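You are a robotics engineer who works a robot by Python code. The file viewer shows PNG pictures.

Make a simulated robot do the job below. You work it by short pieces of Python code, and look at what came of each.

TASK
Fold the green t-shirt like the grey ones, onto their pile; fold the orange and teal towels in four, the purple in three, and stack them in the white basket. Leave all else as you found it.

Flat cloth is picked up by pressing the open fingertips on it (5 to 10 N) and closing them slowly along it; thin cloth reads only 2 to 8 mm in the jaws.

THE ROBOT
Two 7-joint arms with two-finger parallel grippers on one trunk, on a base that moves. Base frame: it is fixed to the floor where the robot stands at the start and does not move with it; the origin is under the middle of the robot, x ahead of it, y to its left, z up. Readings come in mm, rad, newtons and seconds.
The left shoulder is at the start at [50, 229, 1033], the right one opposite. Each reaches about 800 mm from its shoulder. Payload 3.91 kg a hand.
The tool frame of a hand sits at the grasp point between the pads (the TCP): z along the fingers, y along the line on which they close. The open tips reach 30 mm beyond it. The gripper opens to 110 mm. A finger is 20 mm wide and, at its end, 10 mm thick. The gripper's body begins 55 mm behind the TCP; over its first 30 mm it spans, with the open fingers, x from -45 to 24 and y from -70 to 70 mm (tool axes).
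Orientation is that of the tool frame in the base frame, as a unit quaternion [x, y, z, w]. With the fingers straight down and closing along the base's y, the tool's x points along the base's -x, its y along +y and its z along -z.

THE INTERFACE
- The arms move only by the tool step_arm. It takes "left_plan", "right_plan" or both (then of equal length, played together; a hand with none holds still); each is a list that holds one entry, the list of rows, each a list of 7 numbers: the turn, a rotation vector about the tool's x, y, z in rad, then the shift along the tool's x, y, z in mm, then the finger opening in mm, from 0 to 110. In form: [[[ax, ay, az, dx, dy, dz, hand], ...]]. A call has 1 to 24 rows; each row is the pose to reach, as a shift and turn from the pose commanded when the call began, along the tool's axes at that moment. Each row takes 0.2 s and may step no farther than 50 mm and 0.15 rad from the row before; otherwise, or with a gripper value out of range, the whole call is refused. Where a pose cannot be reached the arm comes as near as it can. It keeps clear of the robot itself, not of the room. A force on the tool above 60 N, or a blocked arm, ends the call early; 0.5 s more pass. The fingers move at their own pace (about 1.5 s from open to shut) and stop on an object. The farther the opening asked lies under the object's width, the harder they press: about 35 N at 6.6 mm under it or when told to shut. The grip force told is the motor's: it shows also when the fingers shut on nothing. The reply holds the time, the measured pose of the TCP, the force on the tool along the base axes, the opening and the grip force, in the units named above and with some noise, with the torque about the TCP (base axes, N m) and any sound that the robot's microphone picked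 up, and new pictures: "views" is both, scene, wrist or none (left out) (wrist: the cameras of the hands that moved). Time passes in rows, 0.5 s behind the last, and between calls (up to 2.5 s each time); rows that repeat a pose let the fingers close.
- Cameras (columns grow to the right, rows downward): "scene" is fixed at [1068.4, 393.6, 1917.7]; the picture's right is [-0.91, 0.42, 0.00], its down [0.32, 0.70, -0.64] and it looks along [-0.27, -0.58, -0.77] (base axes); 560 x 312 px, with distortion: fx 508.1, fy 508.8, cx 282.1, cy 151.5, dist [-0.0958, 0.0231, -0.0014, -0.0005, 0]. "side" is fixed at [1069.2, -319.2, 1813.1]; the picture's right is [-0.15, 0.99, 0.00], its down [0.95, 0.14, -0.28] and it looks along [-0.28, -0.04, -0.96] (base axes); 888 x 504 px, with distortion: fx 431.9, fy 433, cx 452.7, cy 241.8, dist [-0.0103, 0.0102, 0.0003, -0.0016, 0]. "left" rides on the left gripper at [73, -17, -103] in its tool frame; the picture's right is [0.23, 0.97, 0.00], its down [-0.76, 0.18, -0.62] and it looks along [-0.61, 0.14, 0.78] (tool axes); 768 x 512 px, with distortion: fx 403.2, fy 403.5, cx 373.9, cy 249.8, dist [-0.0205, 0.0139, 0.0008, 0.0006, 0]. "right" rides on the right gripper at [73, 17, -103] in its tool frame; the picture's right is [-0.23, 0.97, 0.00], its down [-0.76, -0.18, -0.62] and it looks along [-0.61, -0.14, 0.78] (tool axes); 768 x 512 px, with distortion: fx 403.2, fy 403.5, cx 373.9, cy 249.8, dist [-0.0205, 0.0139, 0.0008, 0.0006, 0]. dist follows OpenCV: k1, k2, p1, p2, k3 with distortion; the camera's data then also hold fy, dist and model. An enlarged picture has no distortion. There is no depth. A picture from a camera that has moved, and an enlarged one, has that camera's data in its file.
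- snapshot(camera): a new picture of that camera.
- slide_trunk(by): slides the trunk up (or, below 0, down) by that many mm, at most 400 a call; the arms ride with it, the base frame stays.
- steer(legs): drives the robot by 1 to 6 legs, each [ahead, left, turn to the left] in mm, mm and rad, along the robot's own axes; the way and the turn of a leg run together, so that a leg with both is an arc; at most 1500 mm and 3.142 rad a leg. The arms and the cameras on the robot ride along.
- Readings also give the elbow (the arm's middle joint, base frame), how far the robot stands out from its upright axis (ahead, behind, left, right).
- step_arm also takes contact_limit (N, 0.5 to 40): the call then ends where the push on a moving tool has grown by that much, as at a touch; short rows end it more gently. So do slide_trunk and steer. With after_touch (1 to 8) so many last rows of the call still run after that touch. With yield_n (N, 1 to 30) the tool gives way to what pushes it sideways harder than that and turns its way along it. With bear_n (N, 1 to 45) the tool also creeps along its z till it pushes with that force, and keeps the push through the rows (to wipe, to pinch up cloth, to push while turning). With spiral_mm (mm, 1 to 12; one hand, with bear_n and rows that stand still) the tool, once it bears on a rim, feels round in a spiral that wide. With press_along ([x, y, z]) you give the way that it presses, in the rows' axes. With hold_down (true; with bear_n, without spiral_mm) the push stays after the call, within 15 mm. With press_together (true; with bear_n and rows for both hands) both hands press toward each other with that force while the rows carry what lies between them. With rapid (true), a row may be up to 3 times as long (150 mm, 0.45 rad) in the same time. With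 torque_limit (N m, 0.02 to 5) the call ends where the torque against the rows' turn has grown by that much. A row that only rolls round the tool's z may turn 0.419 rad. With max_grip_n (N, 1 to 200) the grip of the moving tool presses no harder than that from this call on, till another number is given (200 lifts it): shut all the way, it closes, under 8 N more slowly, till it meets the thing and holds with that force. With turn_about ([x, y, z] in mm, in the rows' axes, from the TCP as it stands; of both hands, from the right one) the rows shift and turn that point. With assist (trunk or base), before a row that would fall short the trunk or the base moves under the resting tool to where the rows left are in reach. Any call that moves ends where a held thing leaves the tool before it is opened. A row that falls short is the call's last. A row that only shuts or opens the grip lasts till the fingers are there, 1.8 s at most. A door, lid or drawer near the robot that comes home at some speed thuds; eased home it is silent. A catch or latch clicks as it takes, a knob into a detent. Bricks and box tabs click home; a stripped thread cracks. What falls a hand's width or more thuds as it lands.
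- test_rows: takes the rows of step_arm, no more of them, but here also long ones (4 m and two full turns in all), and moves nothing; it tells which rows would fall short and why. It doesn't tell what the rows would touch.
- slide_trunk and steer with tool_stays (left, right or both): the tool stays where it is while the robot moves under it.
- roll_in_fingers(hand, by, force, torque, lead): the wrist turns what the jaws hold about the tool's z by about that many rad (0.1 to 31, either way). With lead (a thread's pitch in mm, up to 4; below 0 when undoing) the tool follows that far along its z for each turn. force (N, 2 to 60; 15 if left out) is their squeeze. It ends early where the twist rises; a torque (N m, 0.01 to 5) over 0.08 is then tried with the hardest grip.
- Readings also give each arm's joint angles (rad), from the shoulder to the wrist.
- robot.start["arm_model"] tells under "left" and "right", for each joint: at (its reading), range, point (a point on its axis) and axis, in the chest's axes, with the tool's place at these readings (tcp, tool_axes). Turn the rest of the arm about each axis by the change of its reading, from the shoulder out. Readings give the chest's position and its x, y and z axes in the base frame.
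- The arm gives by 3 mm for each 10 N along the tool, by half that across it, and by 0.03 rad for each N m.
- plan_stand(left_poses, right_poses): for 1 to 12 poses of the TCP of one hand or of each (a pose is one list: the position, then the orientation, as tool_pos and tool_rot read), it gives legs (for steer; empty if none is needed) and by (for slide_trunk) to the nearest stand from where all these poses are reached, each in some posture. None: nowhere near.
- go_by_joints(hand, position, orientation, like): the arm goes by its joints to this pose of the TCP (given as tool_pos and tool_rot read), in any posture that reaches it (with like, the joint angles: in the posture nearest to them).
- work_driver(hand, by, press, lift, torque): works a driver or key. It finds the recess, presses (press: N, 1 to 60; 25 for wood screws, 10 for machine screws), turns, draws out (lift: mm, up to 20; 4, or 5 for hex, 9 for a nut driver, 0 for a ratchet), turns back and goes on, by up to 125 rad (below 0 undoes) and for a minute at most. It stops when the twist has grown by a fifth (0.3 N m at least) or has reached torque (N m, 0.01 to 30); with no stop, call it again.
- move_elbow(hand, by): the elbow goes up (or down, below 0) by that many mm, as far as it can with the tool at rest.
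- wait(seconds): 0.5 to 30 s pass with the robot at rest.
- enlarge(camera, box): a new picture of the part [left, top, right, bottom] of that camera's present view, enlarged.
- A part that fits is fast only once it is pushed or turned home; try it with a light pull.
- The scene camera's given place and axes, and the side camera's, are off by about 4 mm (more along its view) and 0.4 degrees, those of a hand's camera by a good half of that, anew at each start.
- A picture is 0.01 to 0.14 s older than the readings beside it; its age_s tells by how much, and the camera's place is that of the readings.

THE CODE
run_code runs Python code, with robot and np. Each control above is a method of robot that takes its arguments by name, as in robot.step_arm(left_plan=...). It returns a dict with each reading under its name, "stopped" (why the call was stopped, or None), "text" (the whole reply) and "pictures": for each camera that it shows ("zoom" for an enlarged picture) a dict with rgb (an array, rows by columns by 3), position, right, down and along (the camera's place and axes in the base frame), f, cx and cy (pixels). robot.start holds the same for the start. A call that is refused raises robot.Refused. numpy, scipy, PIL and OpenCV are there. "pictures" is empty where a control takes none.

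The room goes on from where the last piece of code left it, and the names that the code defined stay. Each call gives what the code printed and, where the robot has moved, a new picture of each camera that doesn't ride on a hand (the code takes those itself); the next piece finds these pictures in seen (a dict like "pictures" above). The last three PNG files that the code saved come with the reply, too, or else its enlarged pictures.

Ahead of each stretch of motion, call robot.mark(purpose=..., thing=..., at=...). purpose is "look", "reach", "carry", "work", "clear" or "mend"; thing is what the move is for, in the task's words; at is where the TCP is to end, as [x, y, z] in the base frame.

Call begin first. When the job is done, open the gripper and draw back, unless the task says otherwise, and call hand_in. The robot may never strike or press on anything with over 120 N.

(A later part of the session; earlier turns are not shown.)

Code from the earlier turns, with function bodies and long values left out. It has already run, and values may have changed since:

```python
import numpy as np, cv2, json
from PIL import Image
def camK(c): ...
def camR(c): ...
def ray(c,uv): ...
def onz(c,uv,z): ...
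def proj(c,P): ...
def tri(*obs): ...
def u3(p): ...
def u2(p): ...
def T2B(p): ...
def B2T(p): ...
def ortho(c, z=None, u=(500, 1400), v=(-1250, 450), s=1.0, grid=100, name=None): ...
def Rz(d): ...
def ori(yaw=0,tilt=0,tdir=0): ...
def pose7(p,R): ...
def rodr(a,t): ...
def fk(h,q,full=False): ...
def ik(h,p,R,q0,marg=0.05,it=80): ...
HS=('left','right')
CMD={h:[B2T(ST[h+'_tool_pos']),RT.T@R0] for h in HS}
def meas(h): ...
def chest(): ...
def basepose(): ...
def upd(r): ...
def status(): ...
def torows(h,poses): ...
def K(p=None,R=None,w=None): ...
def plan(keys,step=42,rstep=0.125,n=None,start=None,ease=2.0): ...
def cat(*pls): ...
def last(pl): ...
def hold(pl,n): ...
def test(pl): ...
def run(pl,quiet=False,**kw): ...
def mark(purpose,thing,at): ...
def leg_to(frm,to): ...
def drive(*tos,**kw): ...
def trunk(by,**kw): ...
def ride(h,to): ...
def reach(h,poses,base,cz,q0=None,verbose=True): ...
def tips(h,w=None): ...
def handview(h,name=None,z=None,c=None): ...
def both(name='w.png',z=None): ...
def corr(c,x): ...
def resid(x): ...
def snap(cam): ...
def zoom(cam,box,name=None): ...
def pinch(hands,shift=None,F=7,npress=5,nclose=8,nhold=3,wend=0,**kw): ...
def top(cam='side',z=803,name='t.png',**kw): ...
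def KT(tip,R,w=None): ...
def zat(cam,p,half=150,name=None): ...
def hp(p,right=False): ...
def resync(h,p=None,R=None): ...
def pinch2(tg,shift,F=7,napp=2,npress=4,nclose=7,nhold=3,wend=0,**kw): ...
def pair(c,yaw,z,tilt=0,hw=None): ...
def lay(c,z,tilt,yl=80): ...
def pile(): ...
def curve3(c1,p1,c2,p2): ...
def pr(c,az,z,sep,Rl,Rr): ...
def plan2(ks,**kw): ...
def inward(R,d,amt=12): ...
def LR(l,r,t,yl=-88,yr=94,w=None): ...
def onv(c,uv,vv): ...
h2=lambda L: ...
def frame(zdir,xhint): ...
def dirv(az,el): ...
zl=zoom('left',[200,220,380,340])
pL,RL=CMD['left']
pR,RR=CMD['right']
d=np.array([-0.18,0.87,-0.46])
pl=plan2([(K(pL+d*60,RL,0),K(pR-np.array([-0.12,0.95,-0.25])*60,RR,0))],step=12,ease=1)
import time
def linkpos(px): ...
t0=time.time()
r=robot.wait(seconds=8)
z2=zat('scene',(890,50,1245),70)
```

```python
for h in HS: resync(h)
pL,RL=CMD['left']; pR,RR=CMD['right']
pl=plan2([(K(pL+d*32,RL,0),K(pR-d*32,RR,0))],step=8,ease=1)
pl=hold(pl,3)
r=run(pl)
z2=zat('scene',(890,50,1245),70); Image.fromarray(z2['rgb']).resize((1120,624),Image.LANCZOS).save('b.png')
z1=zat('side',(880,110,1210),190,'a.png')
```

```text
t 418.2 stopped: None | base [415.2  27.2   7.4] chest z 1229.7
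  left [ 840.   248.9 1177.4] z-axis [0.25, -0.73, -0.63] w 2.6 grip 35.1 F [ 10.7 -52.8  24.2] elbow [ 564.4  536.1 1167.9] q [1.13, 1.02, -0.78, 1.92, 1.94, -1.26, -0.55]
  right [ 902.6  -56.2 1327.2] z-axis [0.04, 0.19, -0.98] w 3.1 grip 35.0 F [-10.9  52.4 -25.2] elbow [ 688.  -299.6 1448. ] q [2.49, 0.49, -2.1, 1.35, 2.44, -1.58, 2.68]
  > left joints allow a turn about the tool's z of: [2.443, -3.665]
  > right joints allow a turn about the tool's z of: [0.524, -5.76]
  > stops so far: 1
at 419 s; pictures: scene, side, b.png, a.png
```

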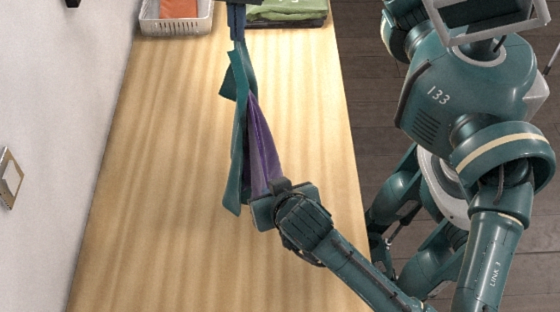

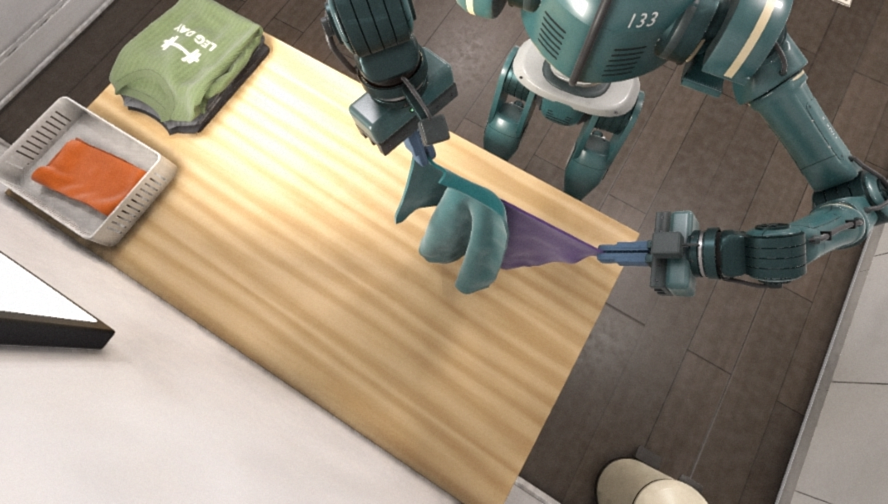

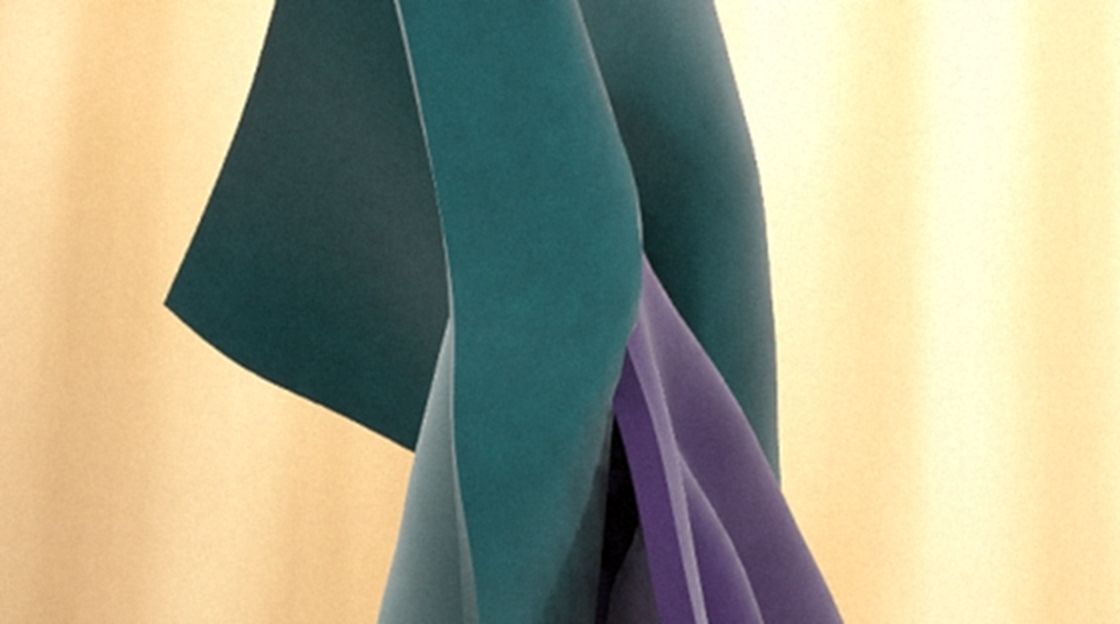

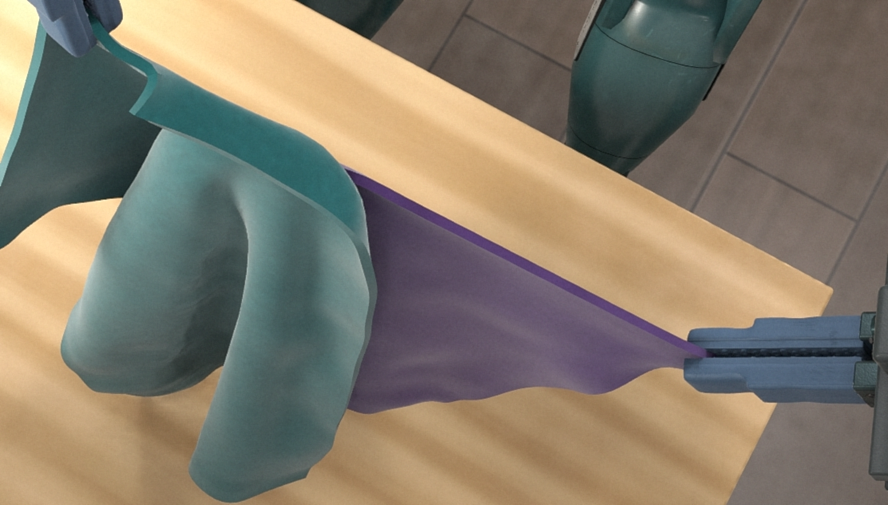

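```python
pL,RL=CMD['left']; pR,RR=CMD['right']
pl=plan2([(K(pL-d*52,RL,0),K(pR+d*45,RR,0))],step=20,ease=1)
pl=hold(pl,1)
r=run(pl)
for h in HS: resync(h)
z1=zat('side',(880,60,1050),330,'a.png'); z2=zat('scene',(880,60,1020),420); Image.fromarray(z2['rgb']).resize((1120,624),Image.LANCZOS).save('b.png')
both('w.png')
```

```text
t 421.0 stopped: None | base [415.3  27.2   7.4] chest z 1230.2
  left [ 850.   223.1 1186.9] z-axis [0.25, -0.68, -0.69] w 2.6 grip 34.5 F [ 0.5 -1.9  0.2] elbow [ 597.1  519.5 1175.1] q [1.23, 0.91, -0.83, 1.9, 1.84, -1.33, -0.41]
  right [ 902.1  -37.4 1315.2] z-axis [0.07, 0.13, -0.99] w 2.7 grip 34.6 F [-0.6  1.3 -1. ] elbow [ 689.6 -282.6 1455.1] q [2.49, 0.43, -2.12, 1.37, 2.41, -1.54, 2.74]
  > left joints allow a turn about the tool's z of: [2.618, -3.491]
  > right joints allow a turn about the tool's z of: [0.524, -5.934]
  > stops so far: 1
at 423 s; pictures: scene, side, a.png, b.png, w.png
```

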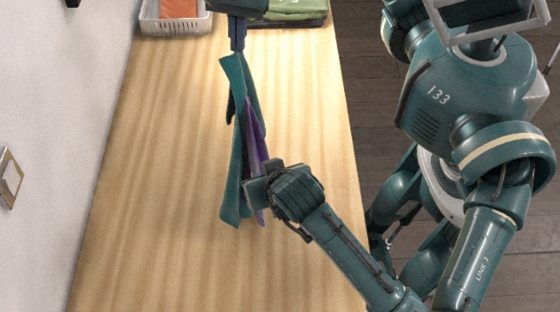

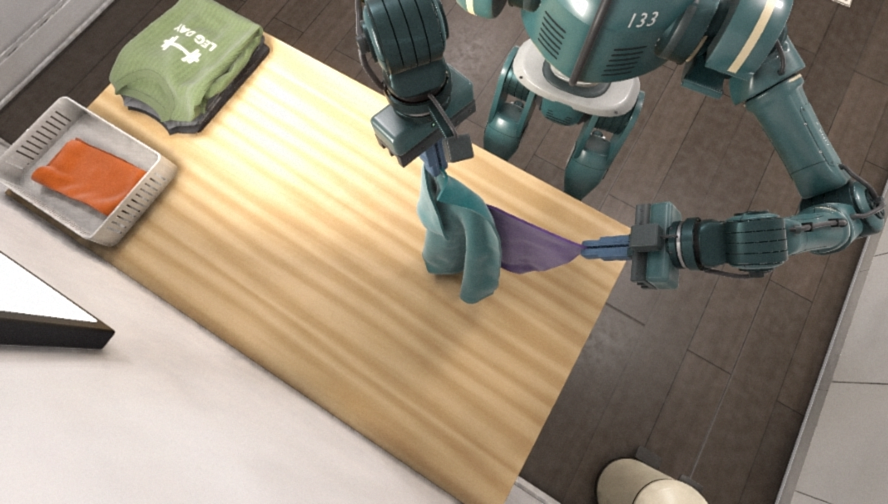

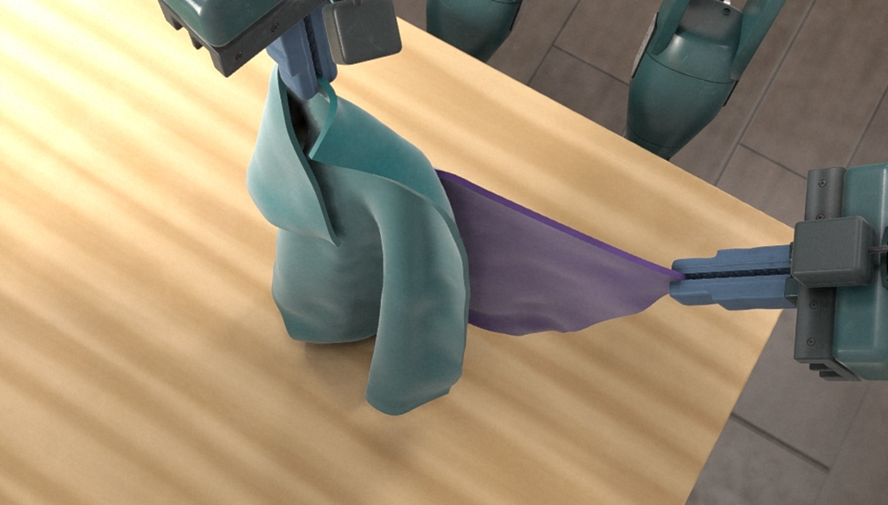

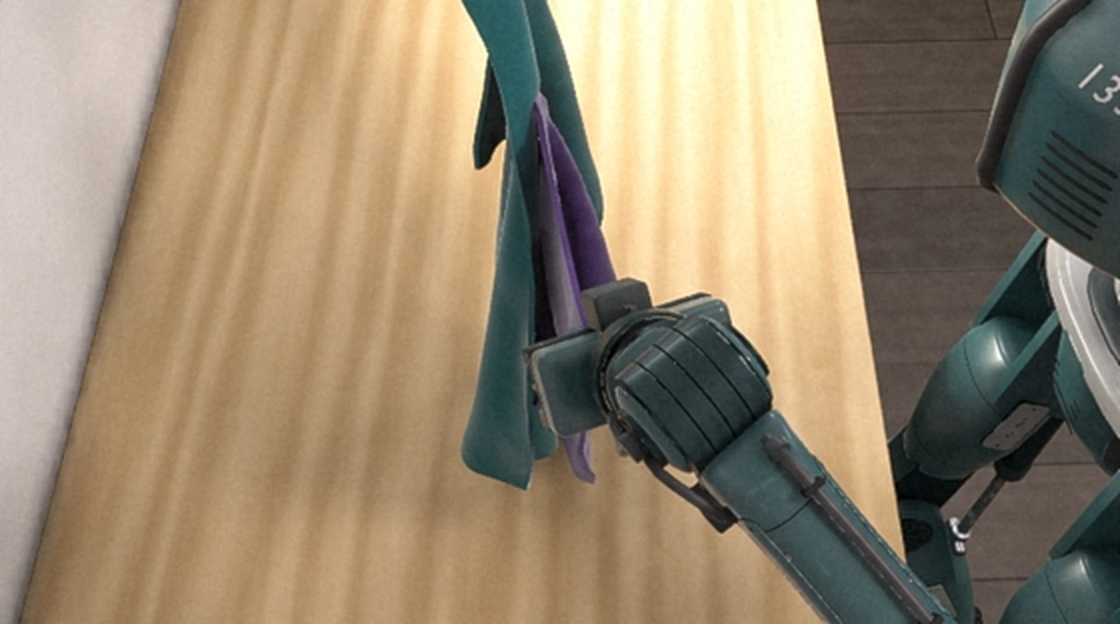

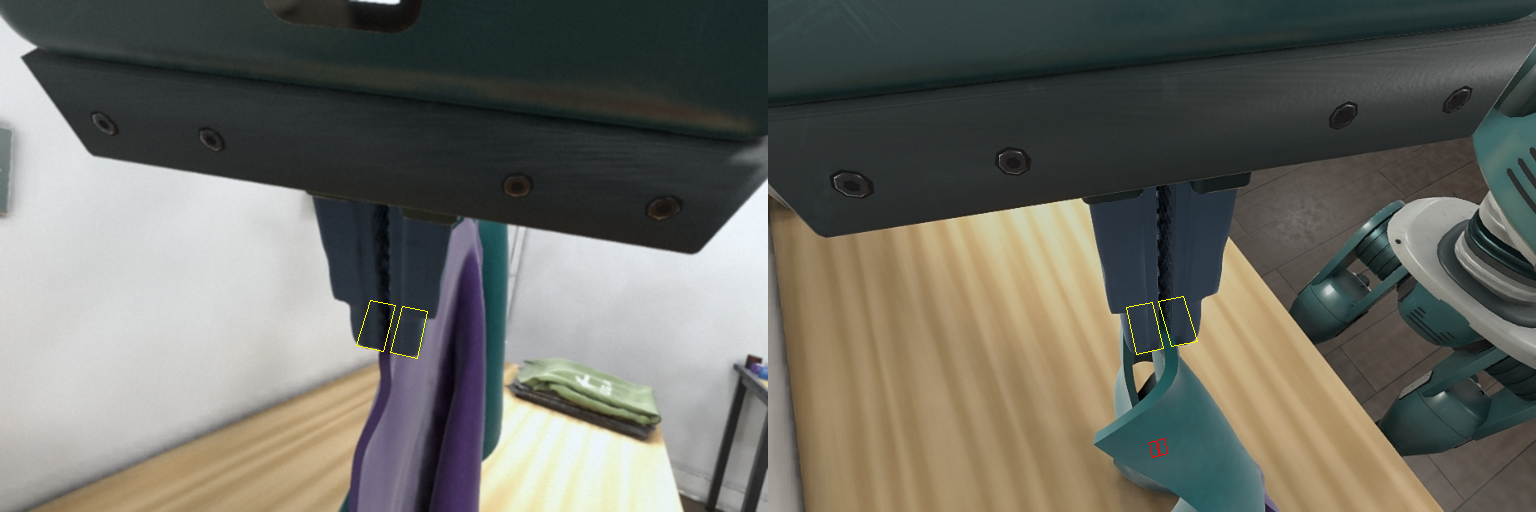

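```python
print([np.round(onv(z2,np.array((592,482))/2,vv)).tolist() for vv in (60,100,140,180)])
best=[]
for p in [(480,327),(520,335),(560,332),(600,325),(640,310)]:
    P,e=tri((z2,np.array((592,482))/2),(z1,p)); print(p,B2T(P),e)
for n,a,b_ in [('teal corner 1',(448,393),(527,488)),('teal A',(337,245),(480,167)),('link',(440,172),(540,97))]:
    P,e=tri((z1,a),(z2,np.array(b_)/2)); print(n,B2T(P),e)
zl=zoom('left',[180,0,520,300]); Image.fromarray(np.ascontiguousarray(zl['rgb'][::-1,::-1])).save('a.png')
z3=zat('scene',(880,80,900),170); Image.fromarray(z3['rgb']).resize((1120,624),Image.LANCZOS).save('b.png')
z4=zat('side',(880,80,950),200,'c.png')
```

```text
[[866.0, 60.0, 769.0], [864.0, 100.0, 834.0], [862.0, 140.0, 898.0], [861.0, 180.0, 963.0]]
(480, 327) [863.8 108.7 847.8] [0.2, 0.2]
(520, 335) [863.9 141.9 900. ] [1.8, 1.8]
(560, 332) [860.1 169.1 946.5] [1.3, 1.3]
(600, 325) [855.3 192.8 988.7] [5.6, 5.6]
(640, 310) [ 848.4  212.9 1027.9] [12.5, 12.5]
teal corner 1 [924.3 110.9 839.7] [6.9, 6.9]
teal A [ 935.3    2.5 1119.1] [2.0, 2.0]
link [ 888.7   47.  1226.9] [3.3, 3.3]
at 426 s; pictures: a.png, b.png, c.png
```

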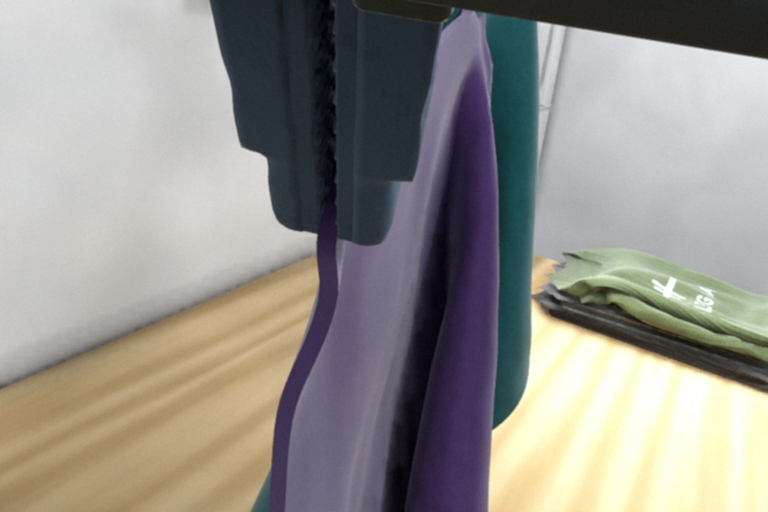

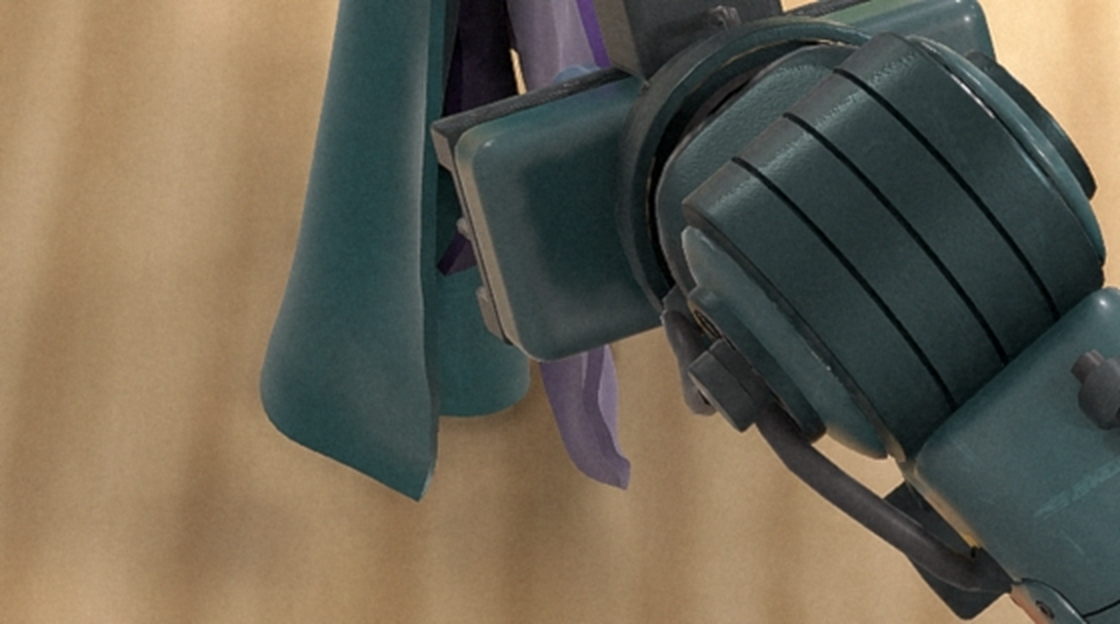

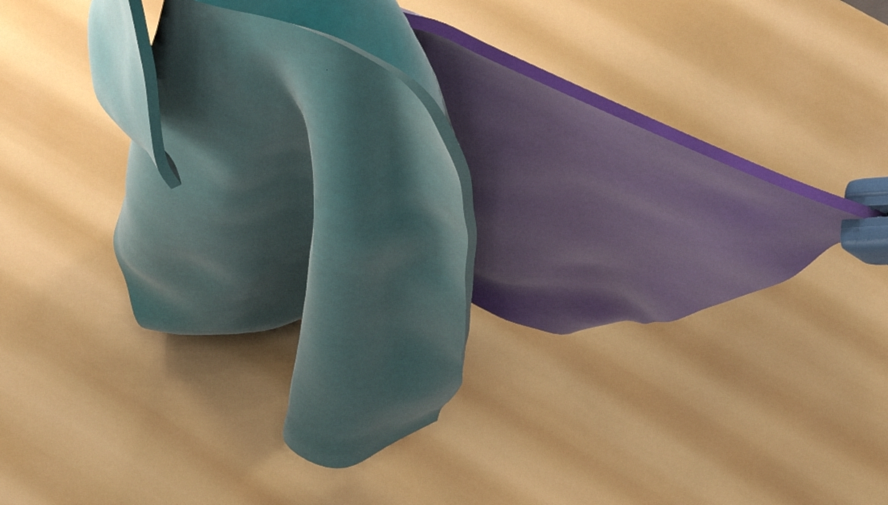

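```python
pL,RL=CMD['left']; pR,RR=CMD['right']
dd=np.array([-95,-135,-195.])
pl=plan2([(K(pL+[-10,-15,-40],RL,0),K(pR+[-10,-15,-40],RR,0)),(K(pL+dd+[0,-10,0],RL,0),K(pR+dd,RR,0))],step=32)
r=test(pl)
if 'every row' in r['text']:
    mark('mend','teal towel',pR+dd)
    run(pl)
    z1=zat('side',(880,20,870),260,'a.png'); z2=zat('scene',(860,0,880),300); Image.fromarray(z2['rgb']).resize((1120,624),Image.LANCZOS).save('b.png')
    ortho(z1,z=808,u=(740,1060),v=(-150,250),s=2.4,grid=50,name='t.png')
```

```text
test(11 rows): every row is in reach
t 429.0 stopped: None | base [415.1  27.2   7.4] chest z 1229.2
  left [754.3  77.9 992.1] z-axis [0.25, -0.68, -0.69] w 2.6 grip 35.1 F [ 0.3 -0.7  0.1] elbow [ 590.5  478.6 1069.9] q [0.82, 0.74, -1.18, 2.26, 1.05, -0.98, 0.01]
  right [ 806.3 -172.3 1119.8] z-axis [0.07, 0.13, -0.99] w 2.7 grip 34.0 F [-0.3  0.6 -0.5] elbow [ 635.4 -451.6 1329.1] q [2.41, 1.13, -2.23, 2.21, 1.91, -1.33, 2.93]
  > left joints allow a turn about the tool's z of: [5.236, -3.665]
  > right joints allow a turn about the tool's z of: [0.0, -5.934]
  > stops so far: 1
at 430 s; pictures: scene, side, a.png, b.png, t.png
```

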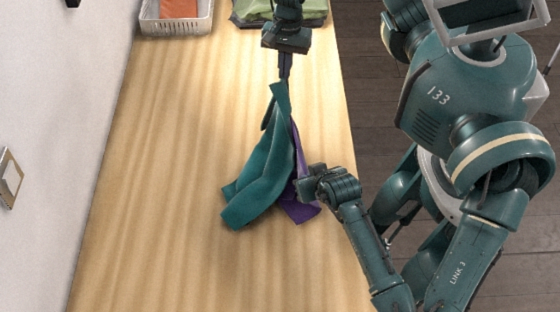

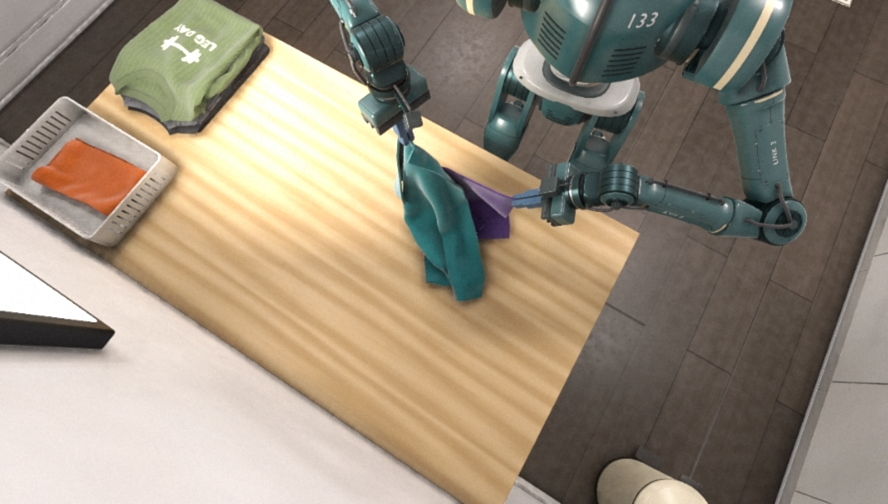

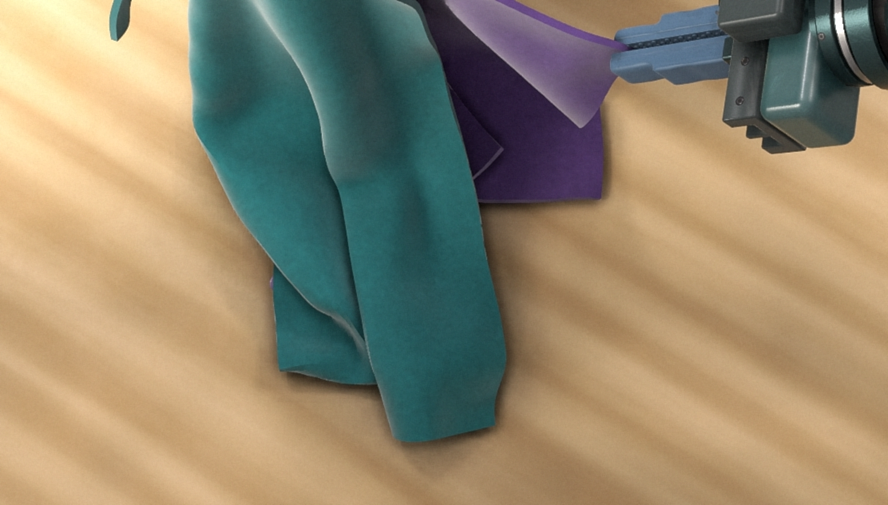

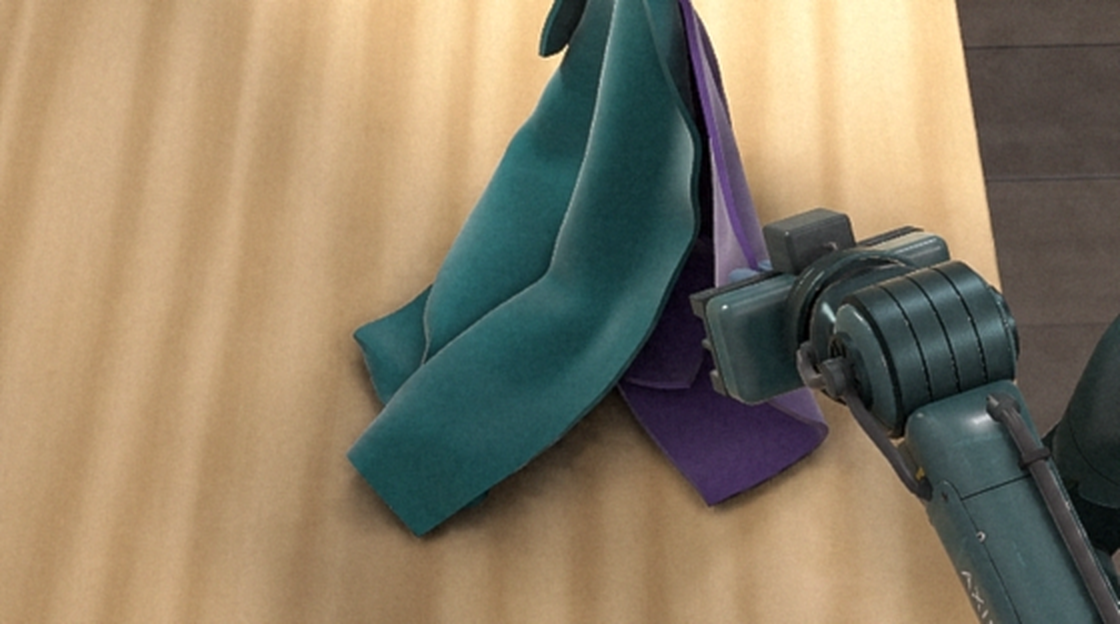

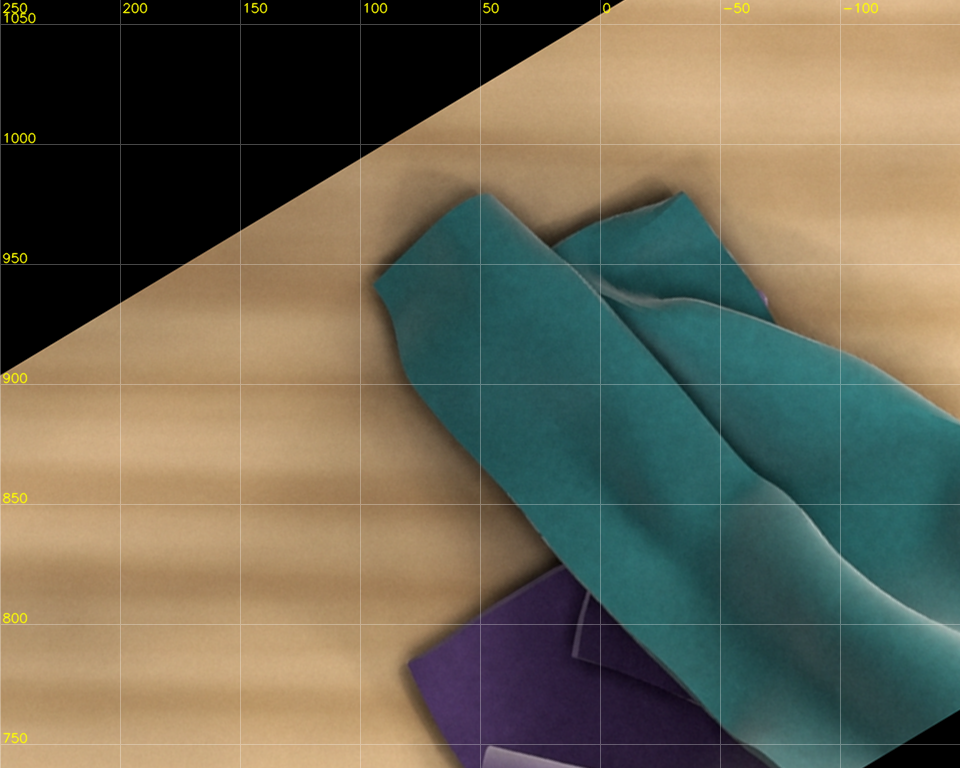

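```python
z1=zat('side',(935,60,812),100,'a.png'); z2=zat('scene',(935,60,812),100); Image.fromarray(z2['rgb']).resize((1120,624),Image.LANCZOS).save('b.png')
```

```text
at 433 s; pictures: a.png, b.png
```

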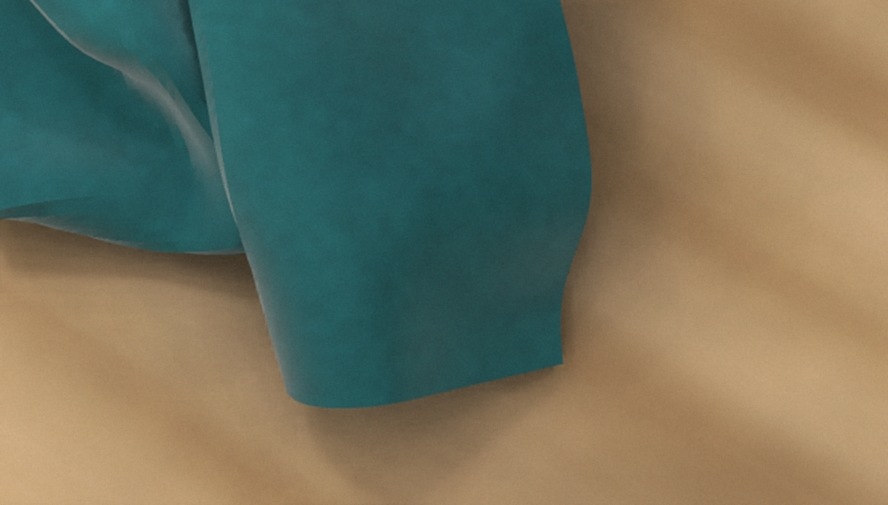

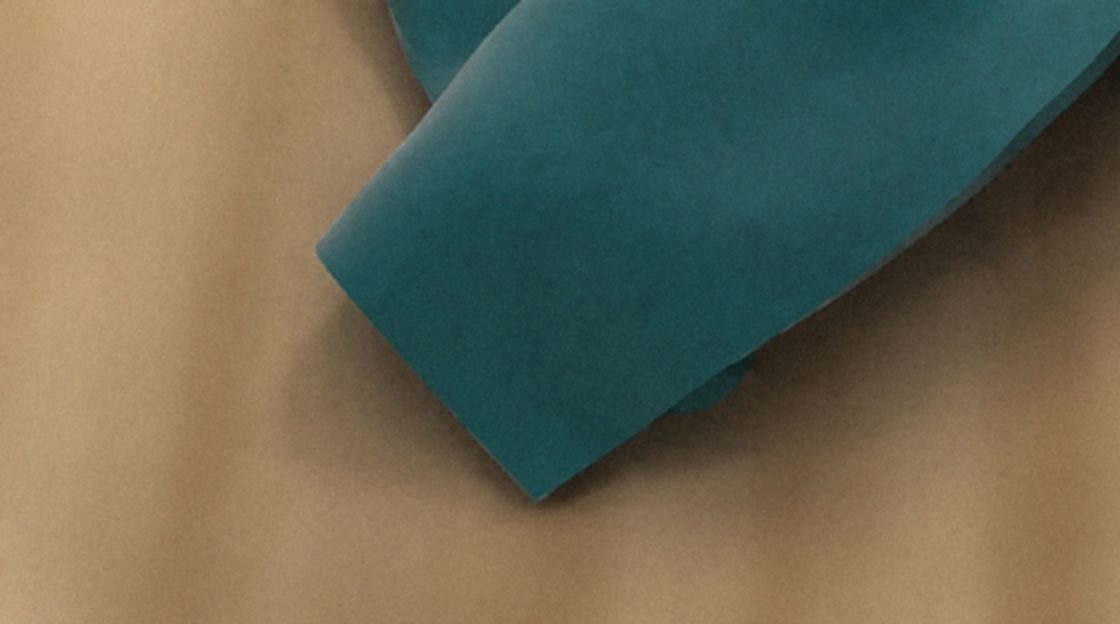

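```python
P,e=tri((z1,(562,362)),(z2,np.array((538,500))/2)); print('C',B2T(P),e)
P,e=tri((z1,(293,400)),(z2,np.array((318,250))/2)); print('hem fold',B2T(P),e)
print('hem'); curve3(z1,[(510,374),(450,388),(390,402),(340,407)],z2,np.array([(538,500),(480,438),(420,370),(360,303),(318,252)])/2)
print('long'); curve3(z1,[(560,310),(578,240),(591,170),(580,90),(563,5)],z2,np.array([(538,500),(600,460),(670,410),(750,353),(850,287),(950,212),(1050,122),(1118,62)])/2)
print('pleat',B2T(onz(z2,np.array((690,412))/2,808)),B2T(onz(z2,np.array((748,370))/2,812)))
```

```text
C [940.2  94.5 805.2] [0.7, 0.7]
hem fold [980.2  47.9 816.1] [0.6, 0.6]
hem
(510, 374) [951.4  86.6 819.3] [0.0, 0.0]
(450, 388) [962.5  77.2 829.5] [0.0, 0.0]
(390, 402) [973.5  68.1 840.5] [0.0, 0.0]
(340, 407) [978.1  58.5 831.3] [0.7, 0.7]
long
(560, 310) [931.1  88.6 806.1] [0.1, 0.1]
(578, 240) [917.1  84.4 816.4] [0.0, 0.0]
(591, 170) [903.5  79.3 825.1] [0.1, 0.1]
(580, 90) [889.   68.2 824.7] [0.1, 0.1]
(563, 5) [873.6  55.  823.8] [0.1, 0.1]
pleat [912.9  78.7 808. ] [902.4  72.8 812. ]
at 433 s; pictures: none, as the robot has not moved
```

```python
RC=ori(-38,8,232); n52=dirv(52,0)
hemC=np.array([955,84,0.]); cen=hemC-n52*22+n52*20
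pL,RL=CMD['left']
pl=plan({'left':[K(pL+[3,10,-4],RL,30),KT((820,120,965),ori(-55,25,-70),40),KT((925,100,900),ori(-42,8,-110),40),KT((cen[0],cen[1],852),RC,40)]},step=36)
full=cat(pl,plan({'left':[KT((cen[0],cen[1],805),RC,40)]},start=last(pl)))
r=test(full)
if 'every row' in r['text']:
    mark('reach','teal towel',(cen[0],cen[1],836))
    run(pl)
    handview('left','w.png',z=812)
    z2=zat('scene',(860,0,880),300); Image.fromarray(z2['rgb']).resize((1120,624),Image.LANCZOS).save('b.png')
```

```text
test(17 rows): every row is in reach
t 436.1 stopped: None | base [415.2  27.2   7.4] chest z 1229.2
  left [955.5  86.2 882. ] z-axis [-0.09, -0.11, -0.99] w 38.4 grip 0.1 F [0.3 0.1 0.3] elbow [ 723.   271.8 1111.9] q [1.17, -0.02, -1.31, 0.78, 1.24, -1.46, -0.04]
  right [ 806.7 -172.2 1120.1] z-axis [0.07, 0.13, -0.99] w 2.7 grip 34.8 F [-0.1  0.2 -0.4] elbow [ 635.4 -451.6 1329.1] q [2.41, 1.13, -2.23, 2.21, 1.91, -1.33, 2.93]
  > left joints allow a turn about the tool's z of: [2.967, -3.142]
  > stops so far: 1
at 436 s; pictures: scene, side, w.png, b.png
```

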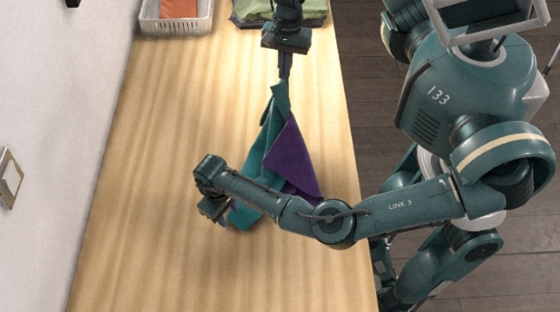

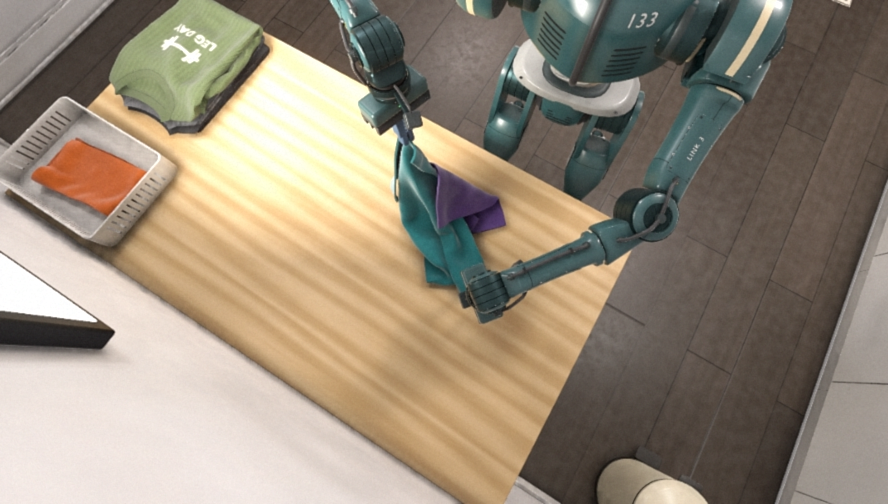

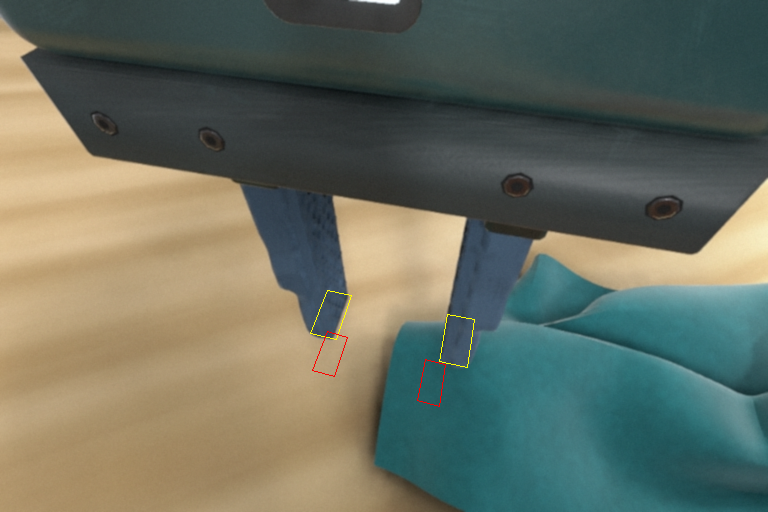

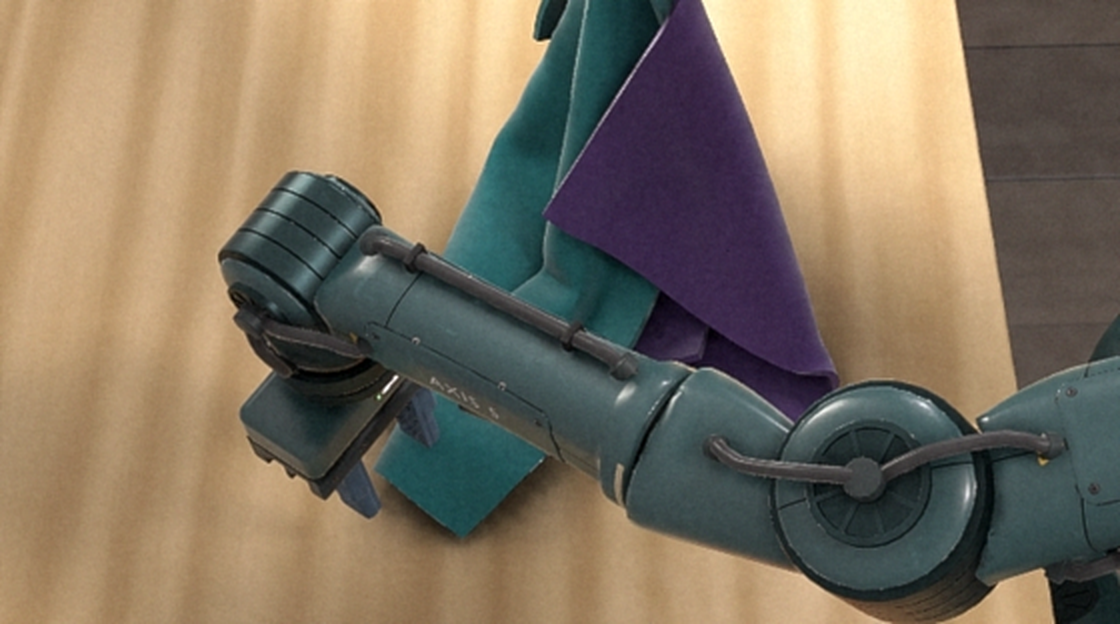

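```python
cl=snap('left'); handview('left','w.png',z=812,c=cl); z2=zat('scene',(860,0,880),300); Image.fromarray(z2['rgb']).resize((1120,624),Image.LANCZOS).save('b.png')
P,e=tri((cl,hp((376,463))),(z2,np.array((462,538))/2)); print('C',B2T(P),e)
print('hem'); curve3(cl,[hp(p) for p in [(380,430),(385,395),(392,360),(400,328)]],z2,np.array([(462,538),(430,513),(400,490),(376,470)])/2)
print('long'); curve3(cl,[hp(p) for p in [(400,478),(430,497),(455,510)]],z2,np.array([(462,538),(490,510),(520,482),(545,460),(600,400)])/2)
```

```text
C [916.5 100.8 813.8] [0.6, 0.6]
hem
(387, 81) [926.2  96.1 822.5] [0.0, 0.0]
(382, 116) [936.4  90.3 829. ] [0.0, 0.0]
(375, 151) [947.1  83.  833.5] [0.0, 0.0]
(367, 183) [957.3  75.3 837.6] [0.1, 0.1]
long
(367, 33) [908.2  95.1 818.1] [0.0, 0.0]
(337, 14) [897.9  89.6 826.8] [0.1, 0.1]
(312, 1) [890.8  84.3 830.2] [0.0, 0.0]
at 436 s; pictures: w.png, b.png
```

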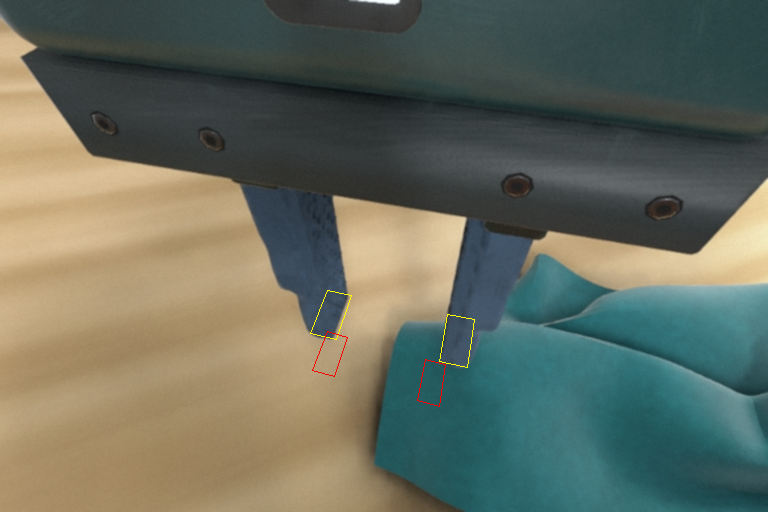

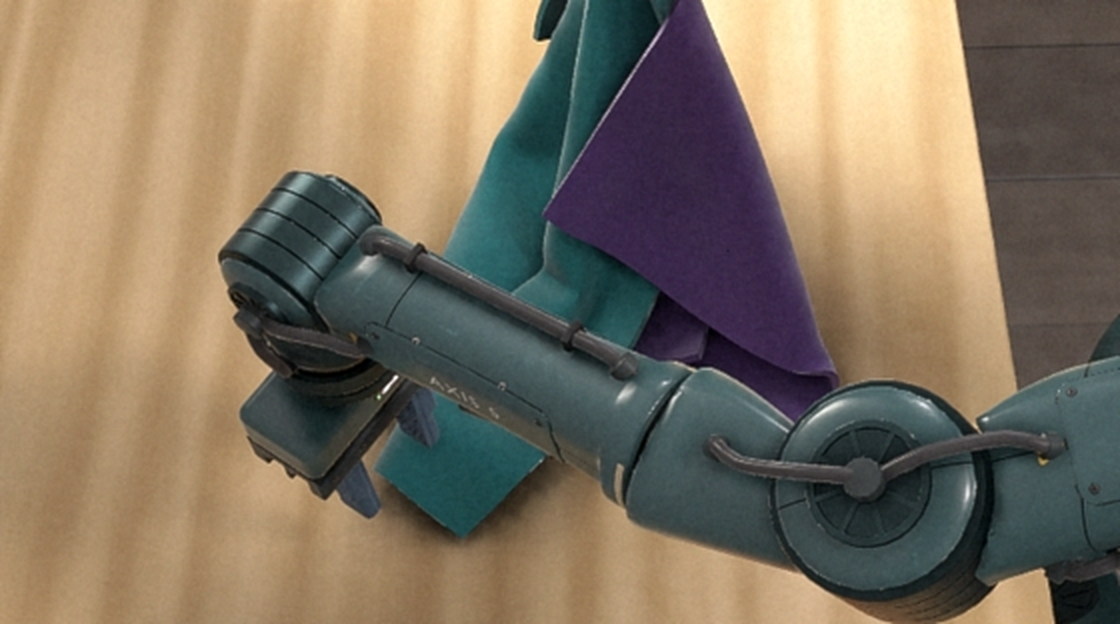

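```python
RC=ori(-31,18,239); n59=dirv(59,0)
cen=np.array([934,91.5,0.])-n59*6
pl=plan({'left':[KT((cen[0]+3,cen[1]+5,838),RC,40)]},step=20,ease=1)
r=test(cat(pl,plan({'left':[KT((cen[0],cen[1],810),RC,40)]},start=last(pl))))
if 'every row' in r['text']:
    # settle on the spot, press lightly, close with a shift towards the cloth
    p0,R0_=CMD['left']; p=np.array([cen[0],cen[1],813.])-30*RC[:,2]
    rows=pl['left']+[(pl['left'][-1][0]+(p-pl['left'][-1][0])*k/2,RC,40) for k in (1,2)]+[(p,RC,40)]*2+[(p-n59*15*k/6,RC,w) for k,w in zip(range(1,7),(34,28,22,17,12,0))]+[(p-n59*15,RC,0)]*3
    run({'left':rows},bear_n=5,max_grip_n=200)
    handview('left','w.png',z=812)
    z2=zat('scene',(920,70,820),110); Image.fromarray(z2['rgb']).resize((1120,624),Image.LANCZOS).save('b.png')
```

```text
test(6 rows): every row is in reach
t 439.6 stopped: None | base [414.8  27.1   7.4] chest z 1229.3
  left [926.5  78.6 836.8] z-axis [-0.16, -0.27, -0.95] w 3.2 grip 34.6 F [ 1.1 -1.4  6.2] elbow [ 705.5  282.8 1077. ] q [1.03, 0.02, -1.23, 0.8, 1.29, -1.4, 0.0]
  right [ 806.3 -172.3 1120.1] z-axis [0.07, 0.13, -0.99] w 2.7 grip 34.8 F [-0.1  0.1 -0.4] elbow [ 635.4 -451.6 1329.1] q [2.41, 1.13, -2.23, 2.21, 1.91, -1.33, 2.93]
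  > left joints allow a turn about the tool's z of: [2.967, -2.967]
  > stops so far: 1
at 440 s; pictures: scene, side, w.png, b.png
```

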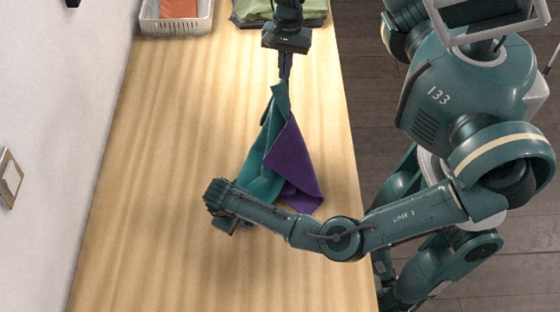

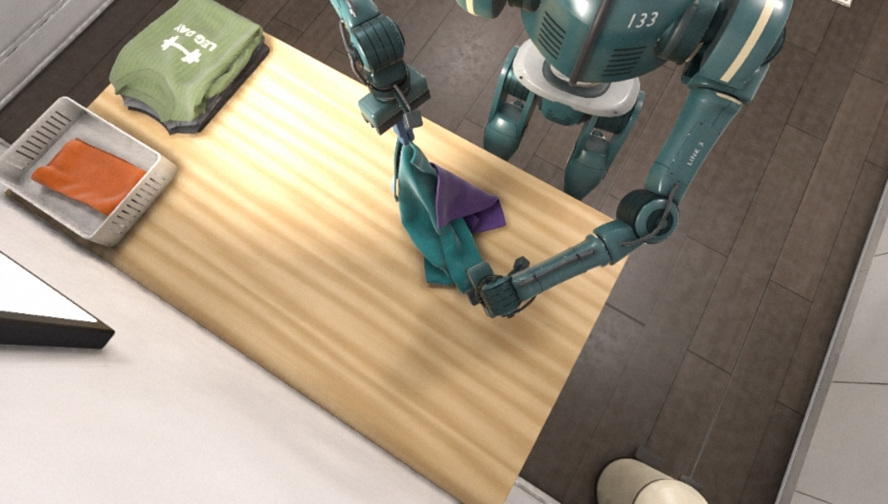

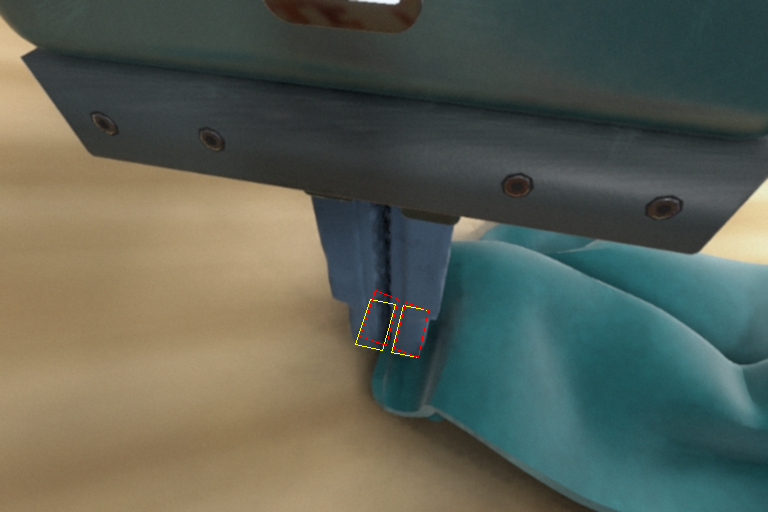

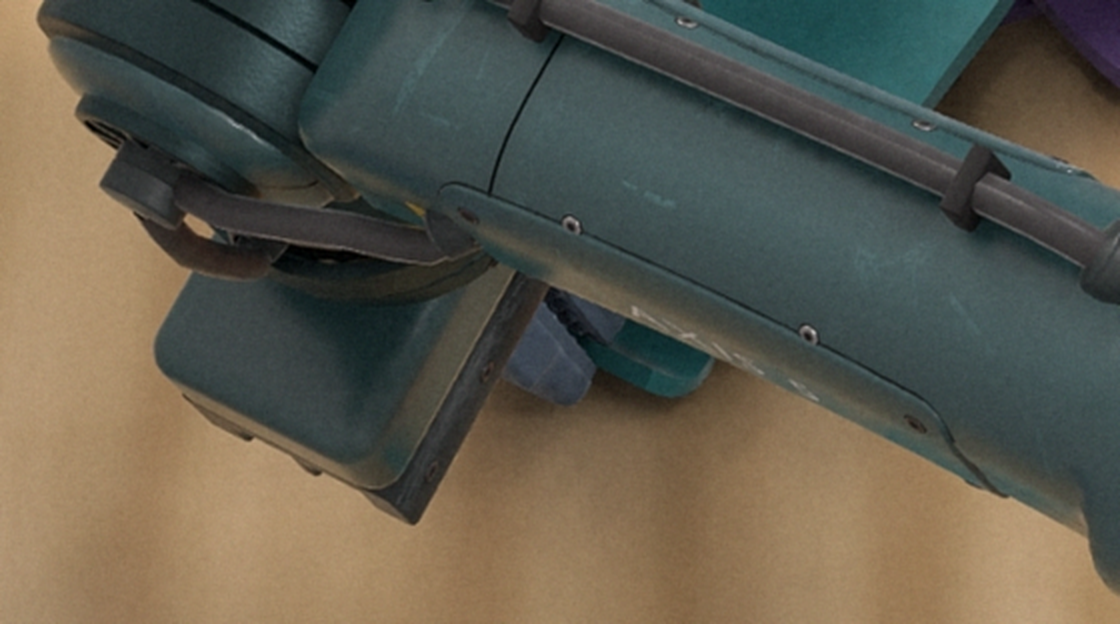

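```python
pR,RR=CMD['right']
pl=plan2([(KT((918,66,840),RC,0),K(pR+[0,0,-25],RR,0)),(KT((900,55,930),ori(-45,8,239),0),KT((800,-190,935),ori(-75,4,0),0))],step=32)
r=test(pl)
if 'every row' in r['text']:
    mark('work','teal towel',(880,60,1300))
    run(pl)
    handview('left','w.png',z=812)
    z2=zat('scene',(860,0,880),260); Image.fromarray(z2['rgb']).resize((1120,624),Image.LANCZOS).save('b.png')
    z1=zat('side',(850,-30,880),260,'a.png')
```

```text
test(8 rows): every row is in reach
t 441.7 stopped: None | base [415.1  27.    7.4] chest z 1229.3
  left [901.7  60.3 956.5] z-axis [-0.08, -0.12, -0.99] w 2.6 grip 35.2 F [0.3 0.1 0. ] elbow [ 721.3  312.3 1119.1] q [1.19, 0.1, -1.26, 1.24, 1.25, -1.63, 0.15]
  right [ 797.3 -191.   965.1] z-axis [0.07, 0.0, -1.0] w 2.7 grip 35.2 F [-0.3 -0.3  0.3] elbow [ 668.9 -449.5 1258. ] q [1.85, 1.15, -2.18, 2.25, 1.36, -1.2, 2.56]
  > left joints allow a turn about the tool's z of: [3.142, -2.967]
  > right joints allow a turn about the tool's z of: [0.349, -5.585]
  > stops so far: 1
at 442 s; pictures: scene, side, w.png, b.png, a.png
```

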